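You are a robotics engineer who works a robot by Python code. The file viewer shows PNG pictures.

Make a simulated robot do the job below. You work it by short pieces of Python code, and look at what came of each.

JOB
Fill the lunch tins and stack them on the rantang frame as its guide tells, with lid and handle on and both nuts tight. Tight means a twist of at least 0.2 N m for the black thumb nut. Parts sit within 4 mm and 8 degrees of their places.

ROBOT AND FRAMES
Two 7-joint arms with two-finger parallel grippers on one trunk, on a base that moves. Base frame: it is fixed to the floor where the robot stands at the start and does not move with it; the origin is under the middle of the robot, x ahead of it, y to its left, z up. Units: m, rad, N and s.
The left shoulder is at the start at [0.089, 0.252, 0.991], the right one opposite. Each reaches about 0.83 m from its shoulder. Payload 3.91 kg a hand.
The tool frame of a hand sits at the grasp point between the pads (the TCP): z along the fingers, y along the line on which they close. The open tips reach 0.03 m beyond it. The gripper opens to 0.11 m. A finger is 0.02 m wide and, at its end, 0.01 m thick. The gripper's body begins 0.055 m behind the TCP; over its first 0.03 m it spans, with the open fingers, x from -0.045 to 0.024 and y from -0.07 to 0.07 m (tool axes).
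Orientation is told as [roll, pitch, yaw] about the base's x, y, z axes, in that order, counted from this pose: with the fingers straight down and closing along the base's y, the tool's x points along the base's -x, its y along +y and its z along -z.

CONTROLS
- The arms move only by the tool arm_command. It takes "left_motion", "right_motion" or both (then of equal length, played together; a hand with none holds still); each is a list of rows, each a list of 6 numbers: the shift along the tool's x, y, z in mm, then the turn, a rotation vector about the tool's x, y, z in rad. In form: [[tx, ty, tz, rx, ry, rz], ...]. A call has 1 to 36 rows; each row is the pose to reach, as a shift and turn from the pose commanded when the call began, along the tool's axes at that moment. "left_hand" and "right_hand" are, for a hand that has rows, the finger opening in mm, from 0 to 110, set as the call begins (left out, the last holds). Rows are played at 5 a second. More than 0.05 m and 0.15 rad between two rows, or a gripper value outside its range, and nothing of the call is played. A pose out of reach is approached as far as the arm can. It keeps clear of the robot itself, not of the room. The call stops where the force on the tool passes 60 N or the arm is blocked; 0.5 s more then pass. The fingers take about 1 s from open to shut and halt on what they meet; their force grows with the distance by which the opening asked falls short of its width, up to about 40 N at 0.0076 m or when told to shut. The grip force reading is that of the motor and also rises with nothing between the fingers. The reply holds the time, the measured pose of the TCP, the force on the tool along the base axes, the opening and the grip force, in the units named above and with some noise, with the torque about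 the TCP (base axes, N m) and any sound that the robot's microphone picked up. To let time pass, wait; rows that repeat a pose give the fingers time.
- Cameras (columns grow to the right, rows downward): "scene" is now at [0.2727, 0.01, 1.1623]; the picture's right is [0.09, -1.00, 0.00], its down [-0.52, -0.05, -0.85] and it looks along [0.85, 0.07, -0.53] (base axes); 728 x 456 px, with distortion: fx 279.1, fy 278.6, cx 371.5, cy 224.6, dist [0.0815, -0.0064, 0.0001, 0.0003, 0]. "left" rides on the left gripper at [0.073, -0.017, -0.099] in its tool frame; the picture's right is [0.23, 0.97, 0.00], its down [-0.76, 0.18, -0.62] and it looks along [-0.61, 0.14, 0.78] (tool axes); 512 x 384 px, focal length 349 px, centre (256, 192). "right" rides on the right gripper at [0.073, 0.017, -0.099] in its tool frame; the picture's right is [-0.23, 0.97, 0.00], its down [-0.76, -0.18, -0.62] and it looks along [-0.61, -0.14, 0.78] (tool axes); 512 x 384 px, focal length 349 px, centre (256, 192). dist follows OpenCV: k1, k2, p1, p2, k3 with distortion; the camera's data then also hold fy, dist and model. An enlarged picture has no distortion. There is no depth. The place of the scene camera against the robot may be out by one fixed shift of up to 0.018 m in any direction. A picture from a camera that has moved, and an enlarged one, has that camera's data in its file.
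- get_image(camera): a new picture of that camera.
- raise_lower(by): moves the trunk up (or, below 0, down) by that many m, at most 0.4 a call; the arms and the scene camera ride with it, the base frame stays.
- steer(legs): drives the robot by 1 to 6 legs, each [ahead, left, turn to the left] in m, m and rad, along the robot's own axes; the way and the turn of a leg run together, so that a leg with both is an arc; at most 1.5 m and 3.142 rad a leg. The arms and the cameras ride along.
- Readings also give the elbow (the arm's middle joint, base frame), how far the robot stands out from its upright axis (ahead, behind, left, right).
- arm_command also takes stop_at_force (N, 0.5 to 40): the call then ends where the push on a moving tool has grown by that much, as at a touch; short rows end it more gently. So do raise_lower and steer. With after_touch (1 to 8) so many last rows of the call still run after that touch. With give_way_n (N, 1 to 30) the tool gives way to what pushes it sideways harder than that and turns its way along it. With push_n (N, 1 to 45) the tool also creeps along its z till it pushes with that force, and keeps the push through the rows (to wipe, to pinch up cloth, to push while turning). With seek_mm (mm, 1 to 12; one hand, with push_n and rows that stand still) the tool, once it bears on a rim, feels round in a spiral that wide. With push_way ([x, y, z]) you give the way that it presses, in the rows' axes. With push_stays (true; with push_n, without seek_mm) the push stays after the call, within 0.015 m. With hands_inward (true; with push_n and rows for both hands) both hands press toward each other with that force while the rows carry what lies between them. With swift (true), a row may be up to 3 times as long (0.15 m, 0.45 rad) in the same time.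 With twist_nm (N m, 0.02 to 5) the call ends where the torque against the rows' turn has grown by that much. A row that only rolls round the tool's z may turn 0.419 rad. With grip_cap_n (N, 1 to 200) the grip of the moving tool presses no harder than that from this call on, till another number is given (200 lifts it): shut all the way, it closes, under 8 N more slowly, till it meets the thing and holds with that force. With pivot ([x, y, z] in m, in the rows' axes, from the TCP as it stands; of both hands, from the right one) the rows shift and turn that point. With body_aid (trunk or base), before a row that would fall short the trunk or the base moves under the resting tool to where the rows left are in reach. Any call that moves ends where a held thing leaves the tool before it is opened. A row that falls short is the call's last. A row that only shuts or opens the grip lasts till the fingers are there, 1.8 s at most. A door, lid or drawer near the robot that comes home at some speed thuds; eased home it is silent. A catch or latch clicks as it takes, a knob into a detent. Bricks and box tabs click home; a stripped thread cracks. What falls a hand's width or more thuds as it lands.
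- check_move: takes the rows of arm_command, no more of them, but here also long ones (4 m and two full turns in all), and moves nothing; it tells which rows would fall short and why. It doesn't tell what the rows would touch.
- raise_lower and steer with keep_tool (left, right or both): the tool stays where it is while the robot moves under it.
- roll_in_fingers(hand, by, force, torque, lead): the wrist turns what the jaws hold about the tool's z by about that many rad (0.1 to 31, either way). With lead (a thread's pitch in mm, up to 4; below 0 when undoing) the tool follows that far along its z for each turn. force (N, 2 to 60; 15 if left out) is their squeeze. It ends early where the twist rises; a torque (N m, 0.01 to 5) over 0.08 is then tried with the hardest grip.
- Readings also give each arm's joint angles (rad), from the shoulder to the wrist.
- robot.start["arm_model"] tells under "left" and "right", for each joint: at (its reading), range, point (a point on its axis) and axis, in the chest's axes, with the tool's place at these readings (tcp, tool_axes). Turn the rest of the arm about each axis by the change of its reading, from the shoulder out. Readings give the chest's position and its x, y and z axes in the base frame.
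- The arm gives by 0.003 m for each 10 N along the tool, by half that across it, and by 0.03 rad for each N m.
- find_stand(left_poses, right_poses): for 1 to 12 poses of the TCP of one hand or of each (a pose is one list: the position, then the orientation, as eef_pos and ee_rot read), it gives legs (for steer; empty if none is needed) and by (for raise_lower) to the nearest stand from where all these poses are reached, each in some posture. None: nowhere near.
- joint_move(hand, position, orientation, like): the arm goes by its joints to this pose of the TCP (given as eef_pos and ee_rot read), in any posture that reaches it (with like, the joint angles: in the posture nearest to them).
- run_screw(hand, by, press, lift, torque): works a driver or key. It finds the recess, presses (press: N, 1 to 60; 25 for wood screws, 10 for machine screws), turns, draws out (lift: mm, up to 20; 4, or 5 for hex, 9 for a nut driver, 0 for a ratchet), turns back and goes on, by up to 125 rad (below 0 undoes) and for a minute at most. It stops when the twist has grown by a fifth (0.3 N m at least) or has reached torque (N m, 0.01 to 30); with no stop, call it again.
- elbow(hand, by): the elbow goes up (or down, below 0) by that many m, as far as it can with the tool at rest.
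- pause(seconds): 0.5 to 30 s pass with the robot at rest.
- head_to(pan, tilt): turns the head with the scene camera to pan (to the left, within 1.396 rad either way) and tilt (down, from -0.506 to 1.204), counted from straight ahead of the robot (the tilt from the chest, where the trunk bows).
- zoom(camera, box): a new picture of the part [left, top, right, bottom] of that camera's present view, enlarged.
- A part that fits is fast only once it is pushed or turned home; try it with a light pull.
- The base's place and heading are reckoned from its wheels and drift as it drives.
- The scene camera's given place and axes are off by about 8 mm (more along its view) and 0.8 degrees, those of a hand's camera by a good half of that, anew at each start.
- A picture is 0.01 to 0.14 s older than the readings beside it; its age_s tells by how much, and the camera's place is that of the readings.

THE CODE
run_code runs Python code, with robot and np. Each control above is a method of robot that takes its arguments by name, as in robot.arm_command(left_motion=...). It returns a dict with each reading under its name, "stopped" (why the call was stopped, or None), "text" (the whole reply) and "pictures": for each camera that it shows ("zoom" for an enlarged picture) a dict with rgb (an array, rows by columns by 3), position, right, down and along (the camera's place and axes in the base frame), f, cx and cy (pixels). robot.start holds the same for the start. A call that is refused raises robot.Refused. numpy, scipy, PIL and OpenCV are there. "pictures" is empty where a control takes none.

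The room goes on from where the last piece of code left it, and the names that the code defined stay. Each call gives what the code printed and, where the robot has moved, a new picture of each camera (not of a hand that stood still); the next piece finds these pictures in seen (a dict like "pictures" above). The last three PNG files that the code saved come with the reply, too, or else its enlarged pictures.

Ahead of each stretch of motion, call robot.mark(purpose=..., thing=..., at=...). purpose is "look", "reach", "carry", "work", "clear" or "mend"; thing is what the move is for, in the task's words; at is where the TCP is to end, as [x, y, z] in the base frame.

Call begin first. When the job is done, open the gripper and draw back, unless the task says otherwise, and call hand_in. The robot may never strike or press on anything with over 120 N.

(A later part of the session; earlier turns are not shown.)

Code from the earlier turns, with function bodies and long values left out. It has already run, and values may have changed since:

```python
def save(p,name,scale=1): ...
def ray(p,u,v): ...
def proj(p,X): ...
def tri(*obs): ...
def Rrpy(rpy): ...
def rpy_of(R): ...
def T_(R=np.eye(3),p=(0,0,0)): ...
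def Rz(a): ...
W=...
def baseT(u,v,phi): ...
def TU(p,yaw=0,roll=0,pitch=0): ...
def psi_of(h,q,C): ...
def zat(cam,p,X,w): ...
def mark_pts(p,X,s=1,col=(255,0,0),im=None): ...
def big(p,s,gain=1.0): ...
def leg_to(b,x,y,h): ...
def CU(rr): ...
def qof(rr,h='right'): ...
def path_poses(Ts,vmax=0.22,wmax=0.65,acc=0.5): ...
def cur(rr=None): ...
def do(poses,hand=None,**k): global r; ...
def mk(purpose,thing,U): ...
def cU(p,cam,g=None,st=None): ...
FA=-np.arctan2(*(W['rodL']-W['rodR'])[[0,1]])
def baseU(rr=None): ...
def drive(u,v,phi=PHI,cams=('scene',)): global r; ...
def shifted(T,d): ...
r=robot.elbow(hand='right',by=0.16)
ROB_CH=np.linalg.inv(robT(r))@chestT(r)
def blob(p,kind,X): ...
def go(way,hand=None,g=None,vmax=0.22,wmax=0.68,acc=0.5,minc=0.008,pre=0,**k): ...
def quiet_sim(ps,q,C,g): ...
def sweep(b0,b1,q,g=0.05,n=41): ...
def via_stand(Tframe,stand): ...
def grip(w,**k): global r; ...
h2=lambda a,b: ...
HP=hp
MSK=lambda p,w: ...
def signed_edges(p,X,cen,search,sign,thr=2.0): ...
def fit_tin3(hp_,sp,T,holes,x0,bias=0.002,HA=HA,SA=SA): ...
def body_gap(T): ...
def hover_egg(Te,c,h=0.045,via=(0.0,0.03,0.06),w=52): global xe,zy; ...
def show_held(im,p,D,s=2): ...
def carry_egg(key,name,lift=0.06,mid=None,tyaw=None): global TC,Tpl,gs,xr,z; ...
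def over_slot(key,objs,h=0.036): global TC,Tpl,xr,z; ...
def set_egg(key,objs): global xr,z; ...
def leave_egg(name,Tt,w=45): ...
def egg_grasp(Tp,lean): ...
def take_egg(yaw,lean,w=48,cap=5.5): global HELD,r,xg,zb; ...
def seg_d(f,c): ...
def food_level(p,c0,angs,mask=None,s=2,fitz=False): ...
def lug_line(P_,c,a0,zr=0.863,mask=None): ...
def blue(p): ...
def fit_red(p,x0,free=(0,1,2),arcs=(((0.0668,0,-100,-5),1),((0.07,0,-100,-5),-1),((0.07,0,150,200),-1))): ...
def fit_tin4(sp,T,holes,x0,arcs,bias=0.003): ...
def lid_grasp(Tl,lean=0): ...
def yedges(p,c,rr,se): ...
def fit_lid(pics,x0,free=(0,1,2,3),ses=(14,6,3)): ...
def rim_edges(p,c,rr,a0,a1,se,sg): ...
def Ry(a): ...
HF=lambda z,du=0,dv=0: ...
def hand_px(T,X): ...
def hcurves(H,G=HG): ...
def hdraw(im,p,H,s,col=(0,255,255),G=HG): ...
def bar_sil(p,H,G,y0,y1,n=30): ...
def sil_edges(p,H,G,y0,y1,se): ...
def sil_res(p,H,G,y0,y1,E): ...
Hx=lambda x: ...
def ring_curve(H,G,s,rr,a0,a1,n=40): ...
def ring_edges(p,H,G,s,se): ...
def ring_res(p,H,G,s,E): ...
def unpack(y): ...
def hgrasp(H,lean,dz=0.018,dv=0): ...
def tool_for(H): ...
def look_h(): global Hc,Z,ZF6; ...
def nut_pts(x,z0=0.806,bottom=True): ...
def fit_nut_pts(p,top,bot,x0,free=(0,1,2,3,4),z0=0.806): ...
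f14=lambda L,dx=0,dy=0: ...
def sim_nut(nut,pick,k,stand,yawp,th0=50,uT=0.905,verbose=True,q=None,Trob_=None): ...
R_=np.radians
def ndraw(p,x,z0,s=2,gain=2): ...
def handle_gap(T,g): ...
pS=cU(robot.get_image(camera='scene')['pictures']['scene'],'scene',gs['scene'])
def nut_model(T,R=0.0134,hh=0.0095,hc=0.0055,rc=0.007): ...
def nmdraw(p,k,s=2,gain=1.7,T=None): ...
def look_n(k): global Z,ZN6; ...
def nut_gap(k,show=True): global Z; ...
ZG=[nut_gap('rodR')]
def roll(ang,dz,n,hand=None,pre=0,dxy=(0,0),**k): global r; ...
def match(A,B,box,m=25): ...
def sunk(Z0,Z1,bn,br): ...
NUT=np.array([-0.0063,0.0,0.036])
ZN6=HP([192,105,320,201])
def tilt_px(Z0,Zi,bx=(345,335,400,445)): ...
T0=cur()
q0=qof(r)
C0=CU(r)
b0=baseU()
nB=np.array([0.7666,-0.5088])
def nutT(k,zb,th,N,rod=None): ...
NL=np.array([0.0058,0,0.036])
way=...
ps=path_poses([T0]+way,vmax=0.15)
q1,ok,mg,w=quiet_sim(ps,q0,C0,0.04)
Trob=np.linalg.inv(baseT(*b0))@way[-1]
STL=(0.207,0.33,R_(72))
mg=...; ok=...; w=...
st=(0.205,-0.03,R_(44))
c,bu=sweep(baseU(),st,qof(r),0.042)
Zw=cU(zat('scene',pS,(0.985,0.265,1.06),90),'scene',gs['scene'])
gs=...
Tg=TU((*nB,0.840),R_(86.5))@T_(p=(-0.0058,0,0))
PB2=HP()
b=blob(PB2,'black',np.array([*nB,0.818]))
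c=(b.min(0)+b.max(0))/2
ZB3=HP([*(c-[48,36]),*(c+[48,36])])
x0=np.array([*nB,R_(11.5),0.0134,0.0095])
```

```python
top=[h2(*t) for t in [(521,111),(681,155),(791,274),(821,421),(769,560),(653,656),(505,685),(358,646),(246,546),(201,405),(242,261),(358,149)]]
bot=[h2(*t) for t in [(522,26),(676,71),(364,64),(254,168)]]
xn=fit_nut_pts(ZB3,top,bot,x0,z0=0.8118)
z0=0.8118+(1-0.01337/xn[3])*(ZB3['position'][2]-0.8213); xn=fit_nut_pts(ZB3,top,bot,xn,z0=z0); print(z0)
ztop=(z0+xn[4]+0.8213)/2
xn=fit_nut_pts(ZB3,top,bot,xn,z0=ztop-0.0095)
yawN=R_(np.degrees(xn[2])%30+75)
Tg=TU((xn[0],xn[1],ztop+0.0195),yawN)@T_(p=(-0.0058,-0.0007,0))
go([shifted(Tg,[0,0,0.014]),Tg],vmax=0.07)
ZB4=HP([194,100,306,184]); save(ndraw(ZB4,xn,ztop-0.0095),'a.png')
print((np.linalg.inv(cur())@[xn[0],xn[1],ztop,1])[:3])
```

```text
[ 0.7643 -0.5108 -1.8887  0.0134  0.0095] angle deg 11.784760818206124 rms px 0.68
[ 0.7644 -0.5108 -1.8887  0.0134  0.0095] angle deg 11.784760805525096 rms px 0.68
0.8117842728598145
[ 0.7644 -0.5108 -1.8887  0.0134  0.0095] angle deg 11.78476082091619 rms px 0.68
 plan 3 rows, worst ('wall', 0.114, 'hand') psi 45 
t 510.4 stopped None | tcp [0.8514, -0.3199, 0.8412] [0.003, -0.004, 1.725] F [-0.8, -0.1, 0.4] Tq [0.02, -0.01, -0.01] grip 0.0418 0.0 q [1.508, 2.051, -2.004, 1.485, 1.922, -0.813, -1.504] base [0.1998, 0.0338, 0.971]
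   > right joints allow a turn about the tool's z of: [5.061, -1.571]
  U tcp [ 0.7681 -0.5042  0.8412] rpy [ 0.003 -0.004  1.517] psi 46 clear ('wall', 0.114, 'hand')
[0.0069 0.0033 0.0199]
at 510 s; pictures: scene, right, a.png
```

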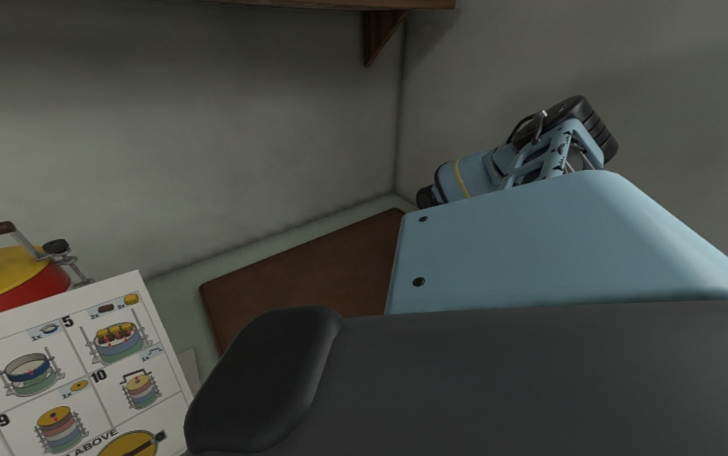

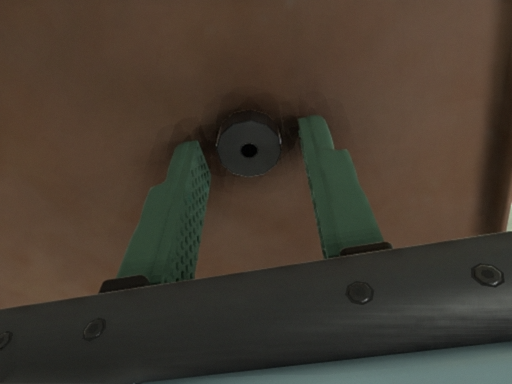

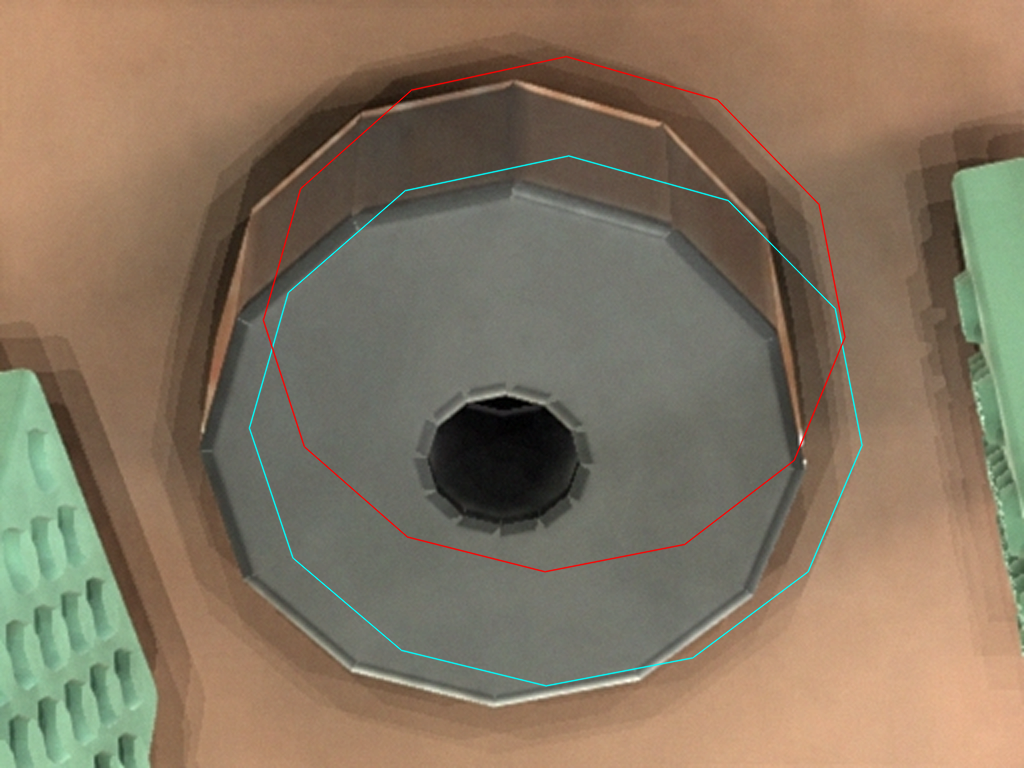

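```python
grip(0,grip_cap_n=25)
NUT=np.array([0.0055,0.0,0.0365])
Th=nutT('rodL',1.060,45,NUT); Tf=shifted(Th,[-0.068,0.0,0.008]); Tv=via_stand(Tf,STL); print(Tf[:3,3],Tv[:3,3],rpy_of(Tv[:3,:3]))
mk('carry','black thumb nut',nutT('rodL',1.0416,45,NUT))
go([shifted(cur(),[0.002,0.003,0.04]),Tv])
ZB5=HP([194,100,306,184]); save(nmdraw(ZB5,'rodL',2,2),'a.png')
sweep(baseU(),STL,qof(r),0.026)
leg=leg_to(baseU(),*STL); b0=baseU(); Trob=np.linalg.inv(baseT(*b0))@cur(); out=[]
for s in np.linspace(0,1,21):
    th=leg[2]*s; D=Rz(b0[2]+th/2)[:2,:2]@np.array(leg[:2])*s*np.sinc(th/2/np.pi); P=baseT(b0[0]+D[0],b0[1]+D[1],b0[2]+th)@Trob; out.append((P[:2,3].round(3).tolist(),round(handle_gap(P,0.026),3)))
print(out[10:])
```

```text
t 511.6 stopped None | tcp [0.8513, -0.3199, 0.8411] [0.003, -0.004, 1.725] F [0.2, 0.8, 0.2] Tq [0.0, 0.0, 0.02] grip 0.0252 22.4 q [1.508, 2.051, -2.004, 1.485, 1.922, -0.812, -1.503] base [0.1998, 0.0338, 0.971]
   > right joints allow a turn about the tool's z of: [5.061, -1.571]
[0.916  0.3548 1.1045] [ 0.8397 -0.3377  1.1045] [0.    0.    1.837]
 plan 10 rows, worst ('shelf', 0.064, 'wrist') psi 77 
t 514.1 stopped None | tcp [0.8858, -0.1418, 1.1033] [0.002, 0.003, 2.043] F [-0.6, 0.2, -0.7] Tq [0.01, 0.01, 0.02] grip 0.0252 23.0 q [1.211, 2.075, -0.934, 1.709, 1.885, -1.525, -1.333] base [0.1998, 0.0338, 0.971]
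   > right joints allow a turn about the tool's z of: [4.887, -1.571]
  U tcp [ 0.8385 -0.337   1.1033] rpy [0.002 0.003 1.835] psi 76 clear ('shelf', 0.064, 'wrist')
 sweep worst ('rodR', 0.033, 'hand') [0.926 0.163 1.101] max base u 0.227 tool end [0.913 0.355 1.101]
[([0.92, 0.004], np.float64(0.176)), ([0.923, 0.039], np.float64(0.141)), ([0.925, 0.074], np.float64(0.106)), ([0.927, 0.109], np.float64(0.072)), ([0.928, 0.144], np.float64(0.041)), ([0.928, 0.18], np.float64(0.02)), ([0.927, 0.215], np.float64(0.017)), ([0.925, 0.25], np.float64(0.02)), ([0.923, 0.285], np.float64(0.024)), ([0.919, 0.32], np.float64(0.03)), ([0.915, 0.355], np.float64(0.054))]
at 514 s; pictures: scene, right, a.png
```

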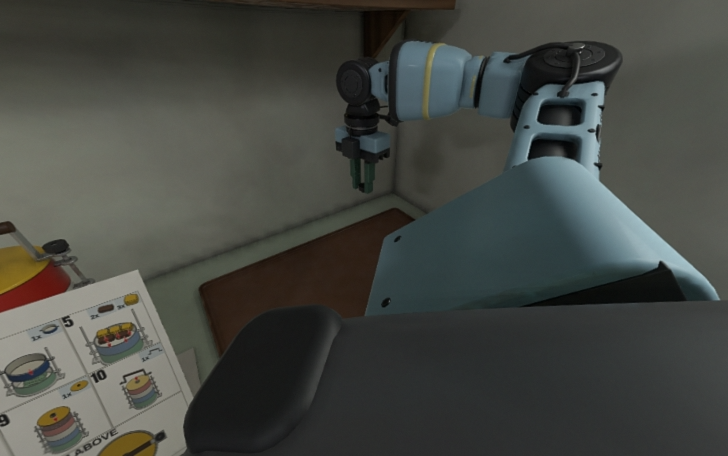

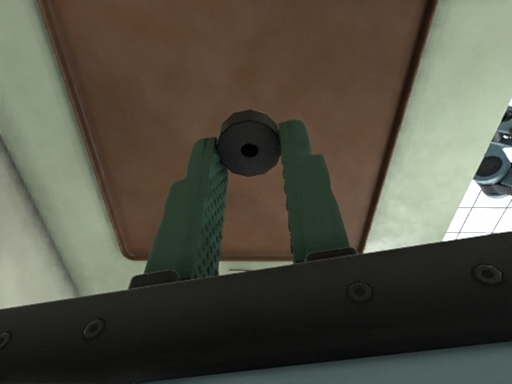

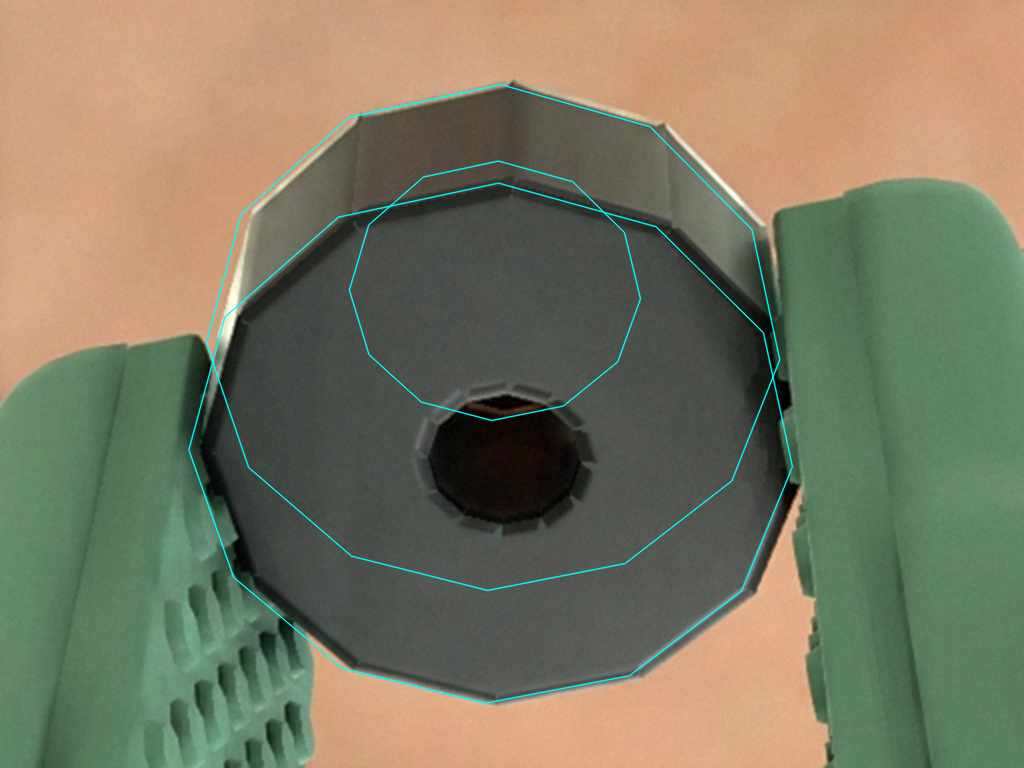

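```python
gs=drive(0.202,0.33,R_(72))
pS=cU(robot.get_image(camera='scene')['pictures']['scene'],'scene',gs['scene'])
Z=cU(zat('scene',pS,(cur()[:3,3]+W['rodL'])/2-[0,0,0.012],50),'scene',gs['scene']); save(nmdraw(Z,'rodL'),'a.png')
PN5=HP(); save(nmdraw(PN5,'rodL',2,1.3),'b.png')
c=proj(PN5,W['rodL']); print(c); l=np.clip(c[0]-43,0,512-86); t=np.clip(c[1]-40,0,384-65); ZR8=HP([l,t,l+86,t+65]); save(nmdraw(ZR8,'rodL',2,1.3),'c.png')
ZB5=HP([194,100,306,184])
```

```text
leg [0.3015 0.1914 0.4937]
t 516.8 stopped None | tcp [0.8105, 0.55, 1.1032] [0.003, 0.005, 2.534] F [0.0, -0.2, 0.2] Tq [-0.01, 0.0, -0.01] grip 0.0252 22.9 q [1.213, 2.075, -0.935, 1.71, 1.885, -1.524, -1.333] base [0.1267, 0.3825, 1.47]
scene S145 card matches 37
rms 0.53 n 37 bad []
('st', 40) [  7.7 -17.2  93.3] +- [1.2 1.2 1.7]
  base [0.2048 0.3296 1.2633]
  U tcp [0.9084 0.3532 1.1032] rpy [0.003 0.005 2.327] psi 76 clear ('shelf', 0.036, 'fore')
[80.2935 37.6757]
at 517 s; pictures: scene, right, left, a.png, b.png, c.png
```

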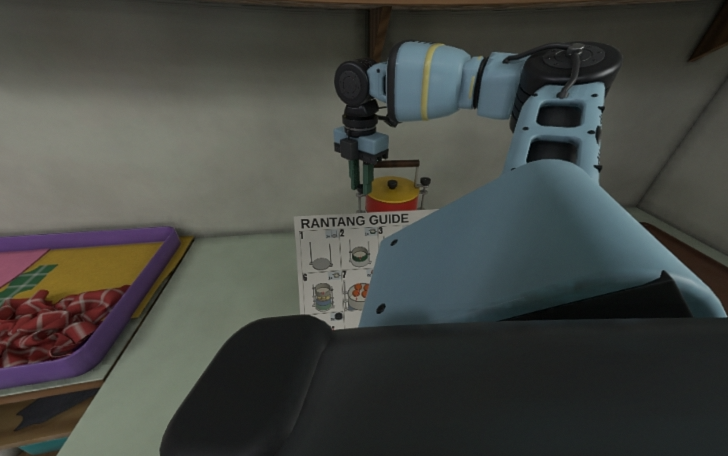

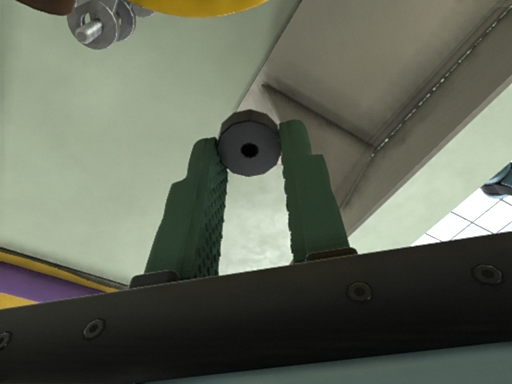

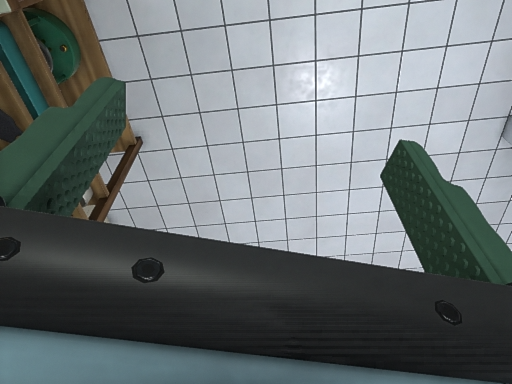

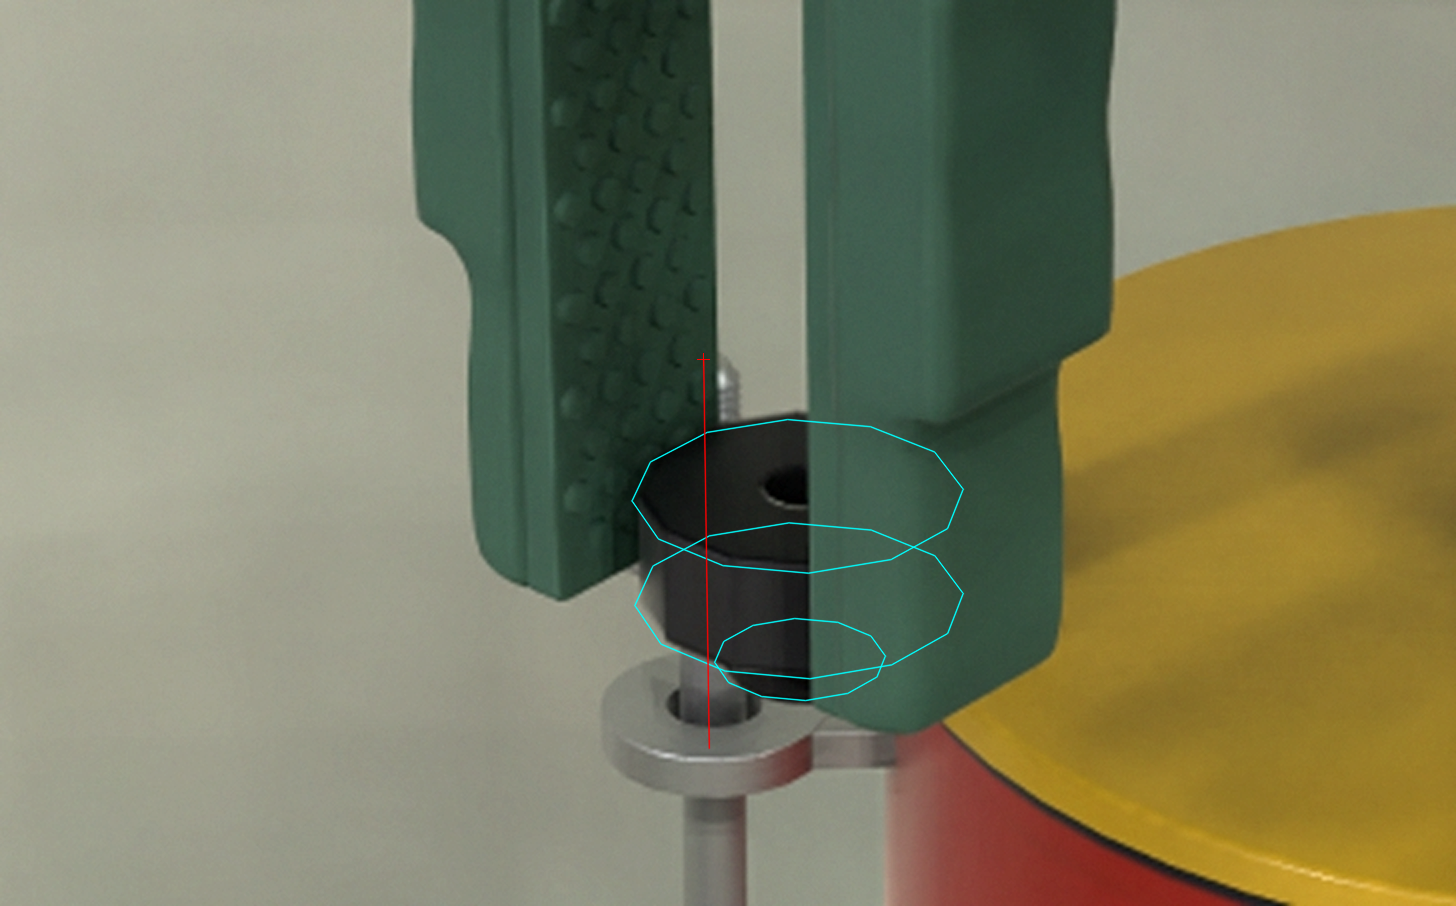

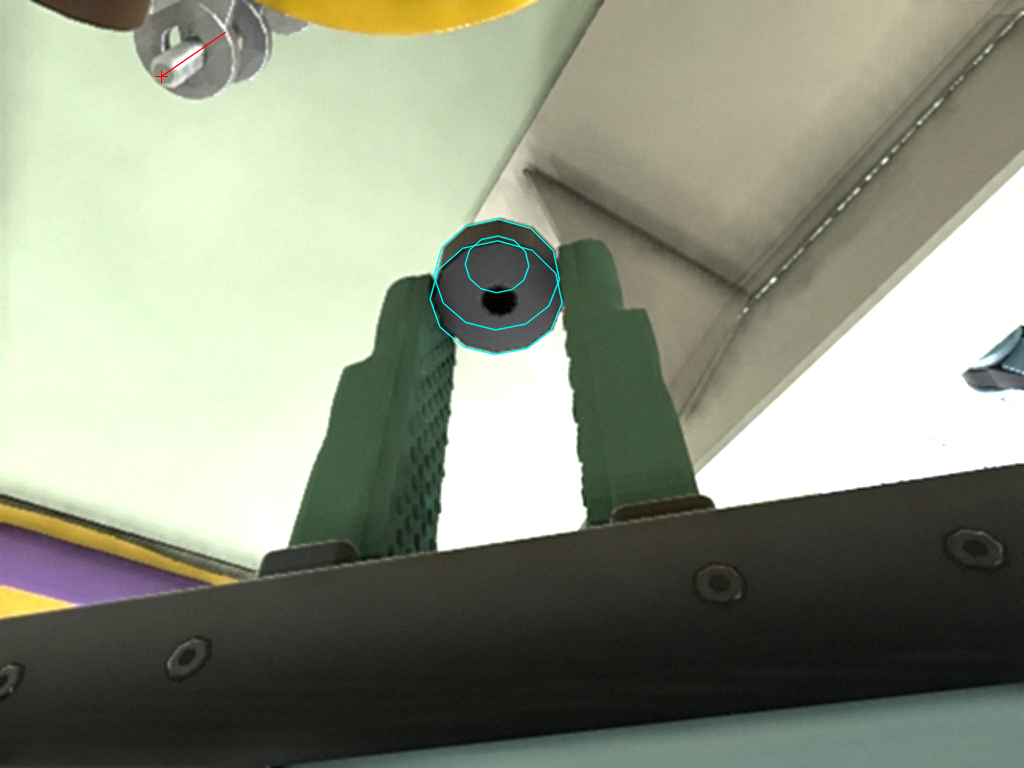

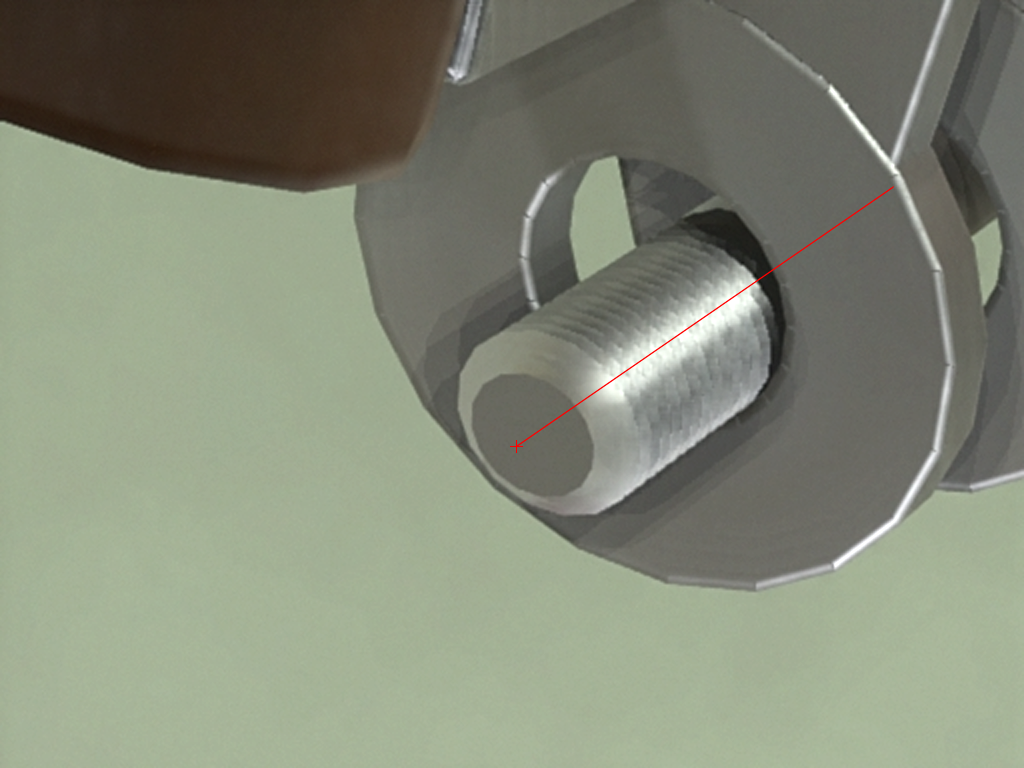

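```python
nt,res=tri((Z,*h2(803,487)),(ZB5,*h2(504,458))); print('nut top',nt,res,(np.linalg.inv(cur())@np.r_[nt,1])[:3])
rt,res=tri((Z,*h2(710,358)),(ZR8,*h2(532,435))); print('rod tip',rt,res,rt-W['rodL'])
T=cur(); d=rt-nt; print('rod - nut top',d)
Th=shifted(T,[d[0],d[1],d[2]+0.016+0.003]); Th[:3,:3]=Rrpy([0.001,0.002,2.329]); Th[:3,3]+=(T[:3,:3]-Th[:3,:3])@NUT
print(Th[:3,3],(Th@np.r_[NUT,1])[:3],handle_gap(Th,0.026))
way=[shifted(Th,[-0.022,0.006,0.002]),Th]; print([round(handle_gap(P,0.026)*1000,1) for P in path_poses([T]+way,vmax=0.1)])
go(way,vmax=0.1,minc=-0.02)
def look_n(k):
    global Z,ZN6
    Z=cU(zat('scene',pS,W[k],36),'scene',gs['scene']); save(nmdraw(Z,k),'a.png')
    ZN6=HP([186,70,314,166]); save(nmdraw(ZN6,k,2,1.5),'b.png')
look_n('rodL')
```

```text
nut top [0.9119 0.3485 1.0825] [0.0001 0.0001] [0.0057 0.0006 0.0207]
rod tip [0.9874 0.3502 1.0569] [0.0001 0.0001] [-0.0004 -0.0006  0.0003]
rod - nut top [ 0.0755  0.0017 -0.0256]
[0.9839 0.3548 1.0966] [0.9877 0.3507 1.0601] 0.0062191470692492725
[np.float64(53.1), np.float64(42.9), np.float64(30.4), np.float64(14.8), np.float64(6.2)]
 plan 5 rows, worst ('rodL', 0.012, 'hand') psi 78 
t 518.1 stopped None | tcp [0.8836, 0.5656, 1.0965] [0.003, 0.003, 2.534] F [-0.2, -0.8, -0.7] Tq [-0.03, -0.01, -0.01] grip 0.0252 22.4 q [1.126, 1.895, -0.826, 1.351, 1.799, -1.604, -1.518] base [0.1266, 0.3827, 1.47]
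   > right joints allow a turn about the tool's z of: [4.887, -1.396]
  U tcp [0.9831 0.3535 1.0965] rpy [0.003 0.003 2.327] psi 81 clear ('rodL', 0.011, 'hand')
at 518 s; pictures: scene, right, a.png, b.png
```

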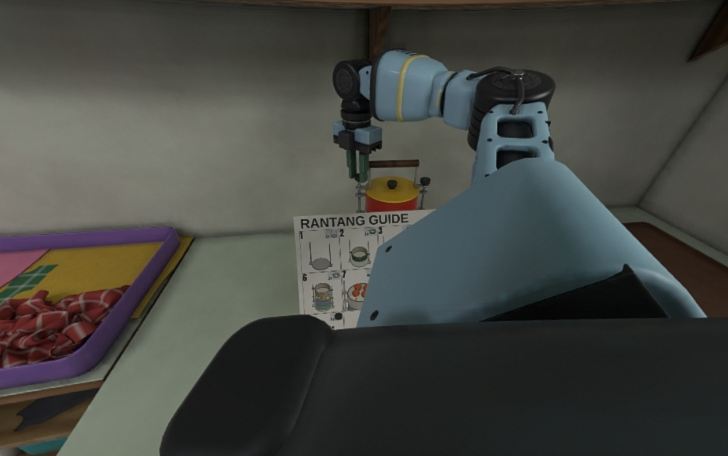

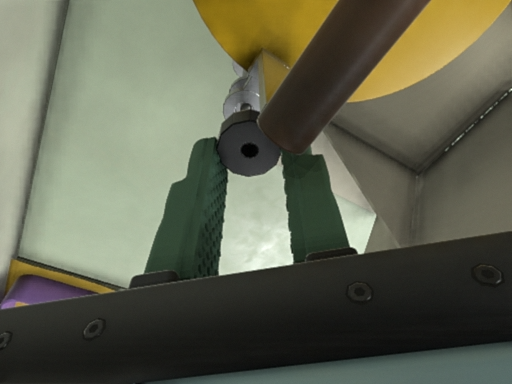

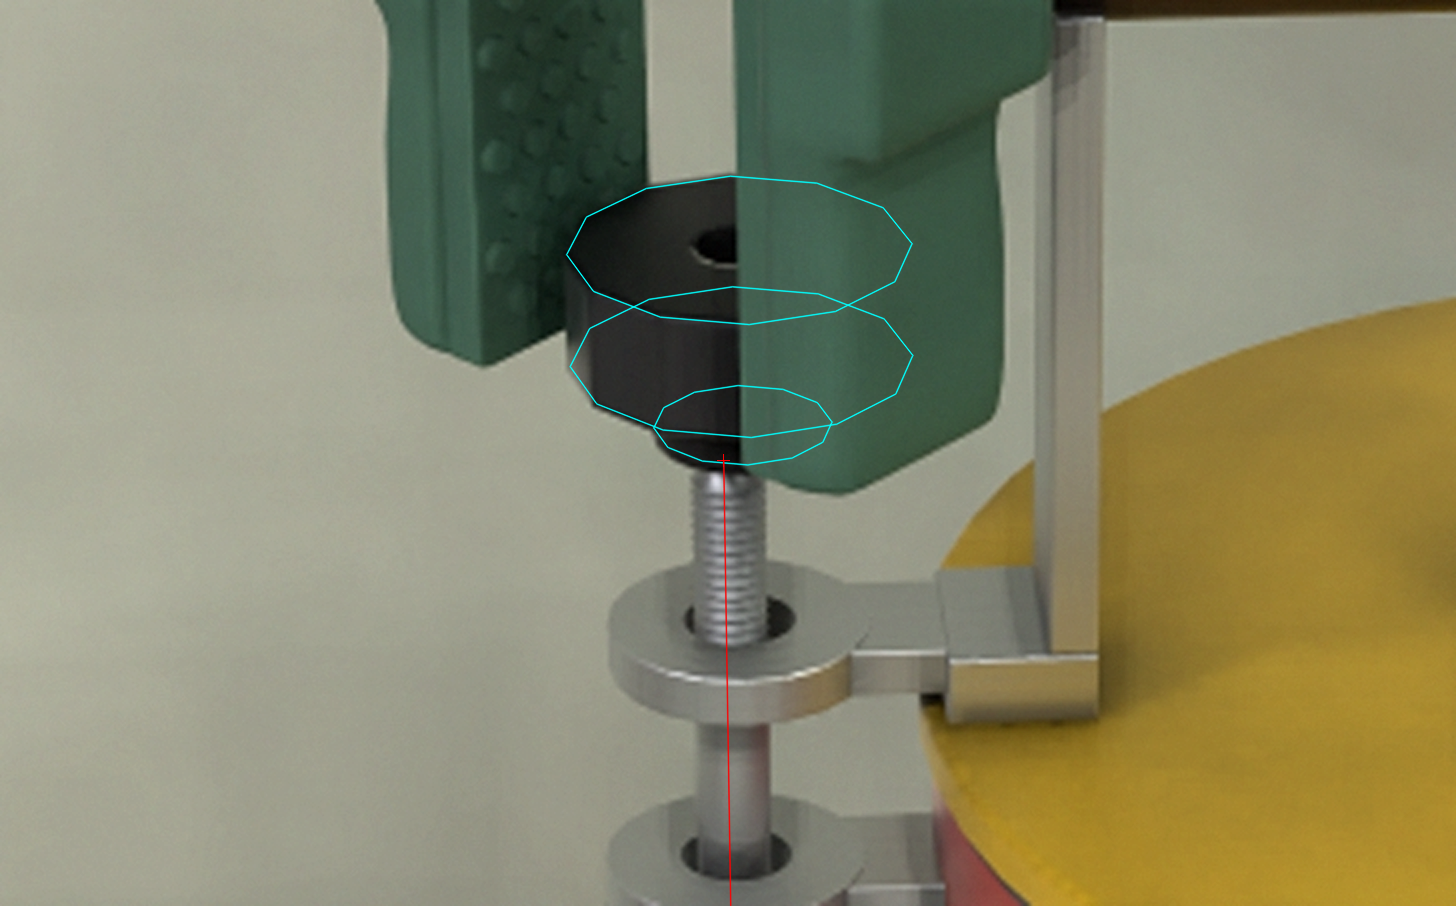

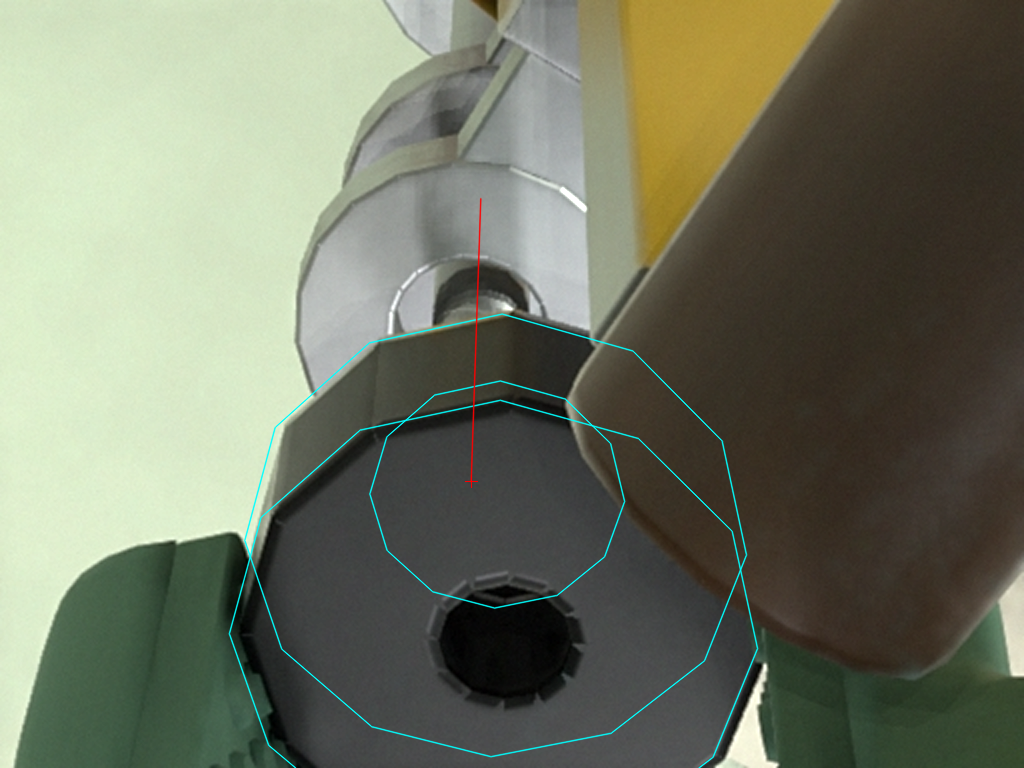

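```python
def axis_xy(obs):
    A=[];b=[]
    for p,u,v in obs:
        o,d=ray(p,u,v); n=np.array([-d[1],d[0]]); n/=np.linalg.norm(n); A.append(n); b.append(n@o[:2])
    return np.linalg.lstsq(np.array(A),np.array(b),rcond=None)[0]
na=axis_xy([(Z,*h2(737,246)),(ZN6,*h2(506,641))]); ra=axis_xy([(Z,*h2(729,520)),(ZN6,*h2(482.5,310))]); print(na,ra,(ra-na)*1000)
T=cur(); d=np.r_[(ra-na)*0.95,0]
ps=[shifted(T,d+[0,0,-z_]) for z_ in (0.0002,0.001,0.002,0.003,0.0045,0.0065,0.0085,0.0105,0.012,0.013,0.014,0.015,0.016)]
do(ps,stop_at_force=2.5)
look_n('rodL')
```

```text
[0.9861 0.3496] [0.9876 0.3504] [1.489  0.8367]
t 521.1 stopped stopped in row 13 (right hand): the force on the tool changed by as much as was asked; the commanded pose now lies on the row's line, as far along as the tool got | tcp [0.8853, 0.566, 1.0831] [0.003, 0.003, 2.534] F [0.1, -0.5, 0.0] Tq [0.0, 0.05, -0.02] grip 0.0252 23.1 q [1.126, 1.89, -0.862, 1.354, 1.801, -1.566, -1.518] base [0.1266, 0.3827, 1.47]
   > right joints allow a turn about the tool's z of: [4.887, -1.396]
   > stopped in row 13 (right hand): the force on the tool changed by as much as was asked; the commanded pose now lies on the row's line, as far along as the tool got
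  U tcp [0.9849 0.3535 1.0831] rpy [0.003 0.003 2.327] psi 79 clear ('rodL', 0.006, 'hand')
at 521 s; pictures: scene, right, a.png, b.png
```

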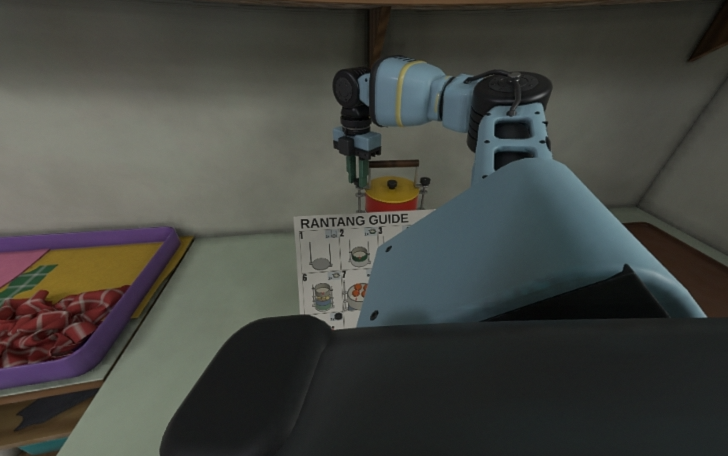

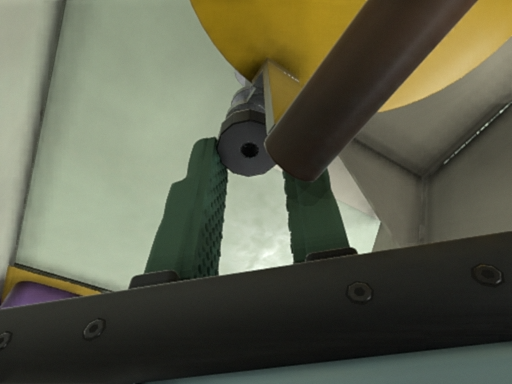

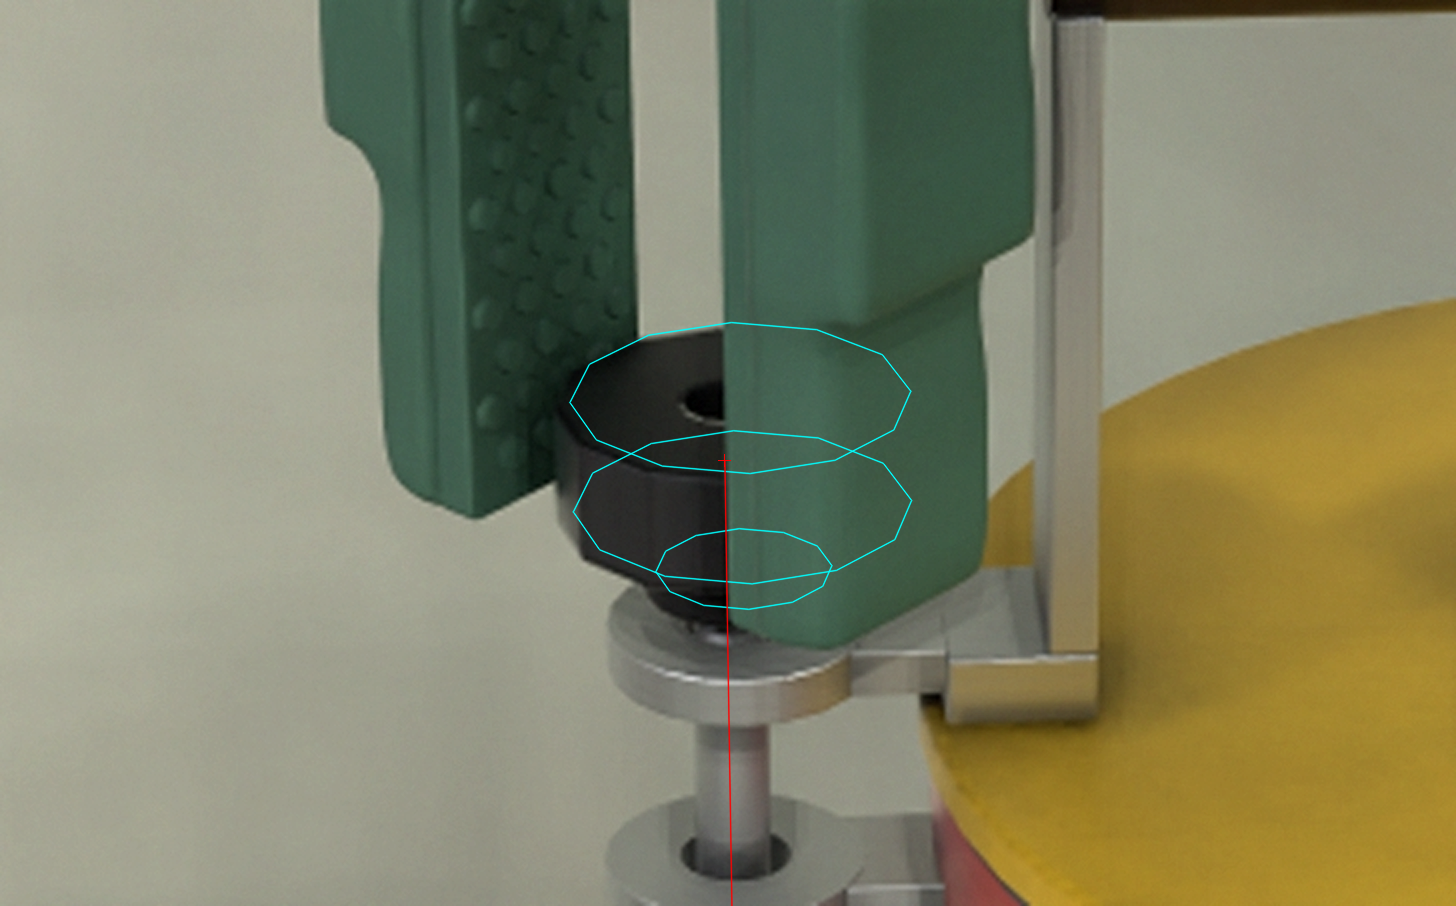

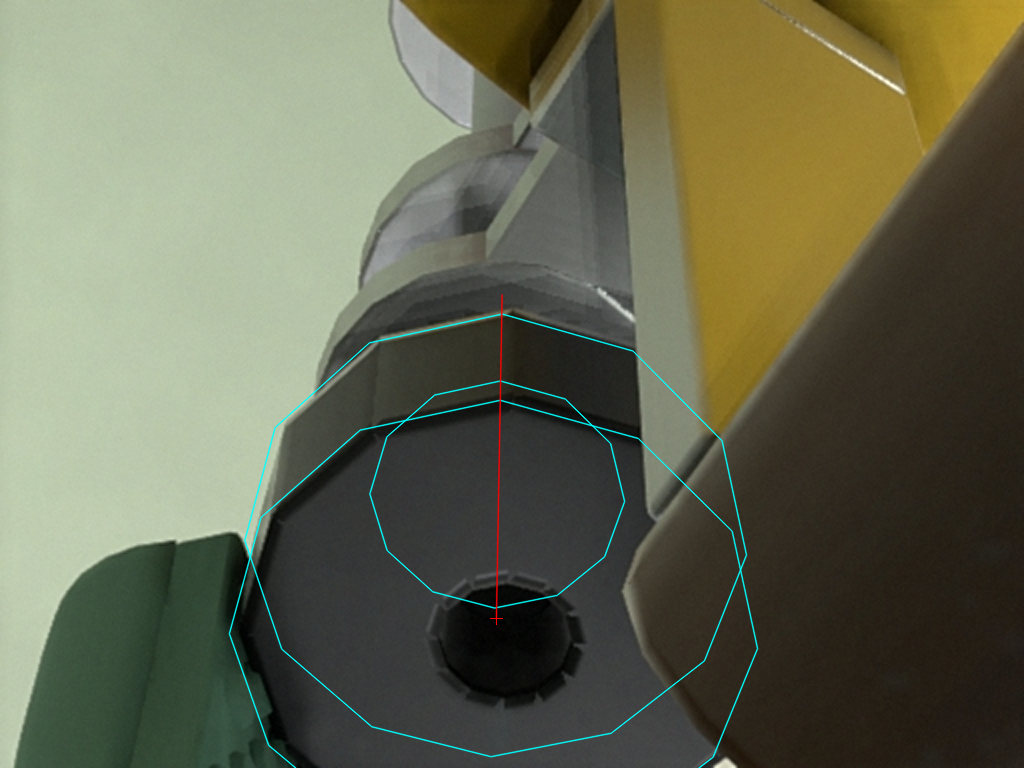

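```python
NUT=np.array([0.0056,0.0,0.0365])
mk('work','black thumb nut',shifted(cur(),[0,0,-0.0036]))
ZL0=nut_gap('rodL',False)
roll(np.pi/2,0.0007,6,twist_nm=0.12)
Zs=nut_gap('rodL',False); save(big(Zs,2,2),'c.png')
if not r['stopped']:
    F1=np.array(r['right_force'])
    roll(-np.pi/2,0,5,hand=32,pre=1,grip_cap_n=200)
    ZG=[nut_gap('rodL')]
    ZN6=HP([186,90,314,186]); save(nmdraw(ZN6,'rodL',2,1.5),'b.png')
```

```text
t 522.7 th -45.3 nut [0.9881 0.3496 1.0467] F [-4.5, -2.1, -1.0] Tq [0.0, 0.16, -0.01] grip 0.0252 23.4 psi 76 bracket 0.040  
t 525.2 th 44.9 nut [0.9894 0.3499 1.0454] F [0.3, 0.4, -0.7] Tq [0.03, 0.02, 0.03] grip 0.0324 0.1 psi 79 bracket 0.044
at 525 s; pictures: scene, right, c.png, a.png, b.png
```

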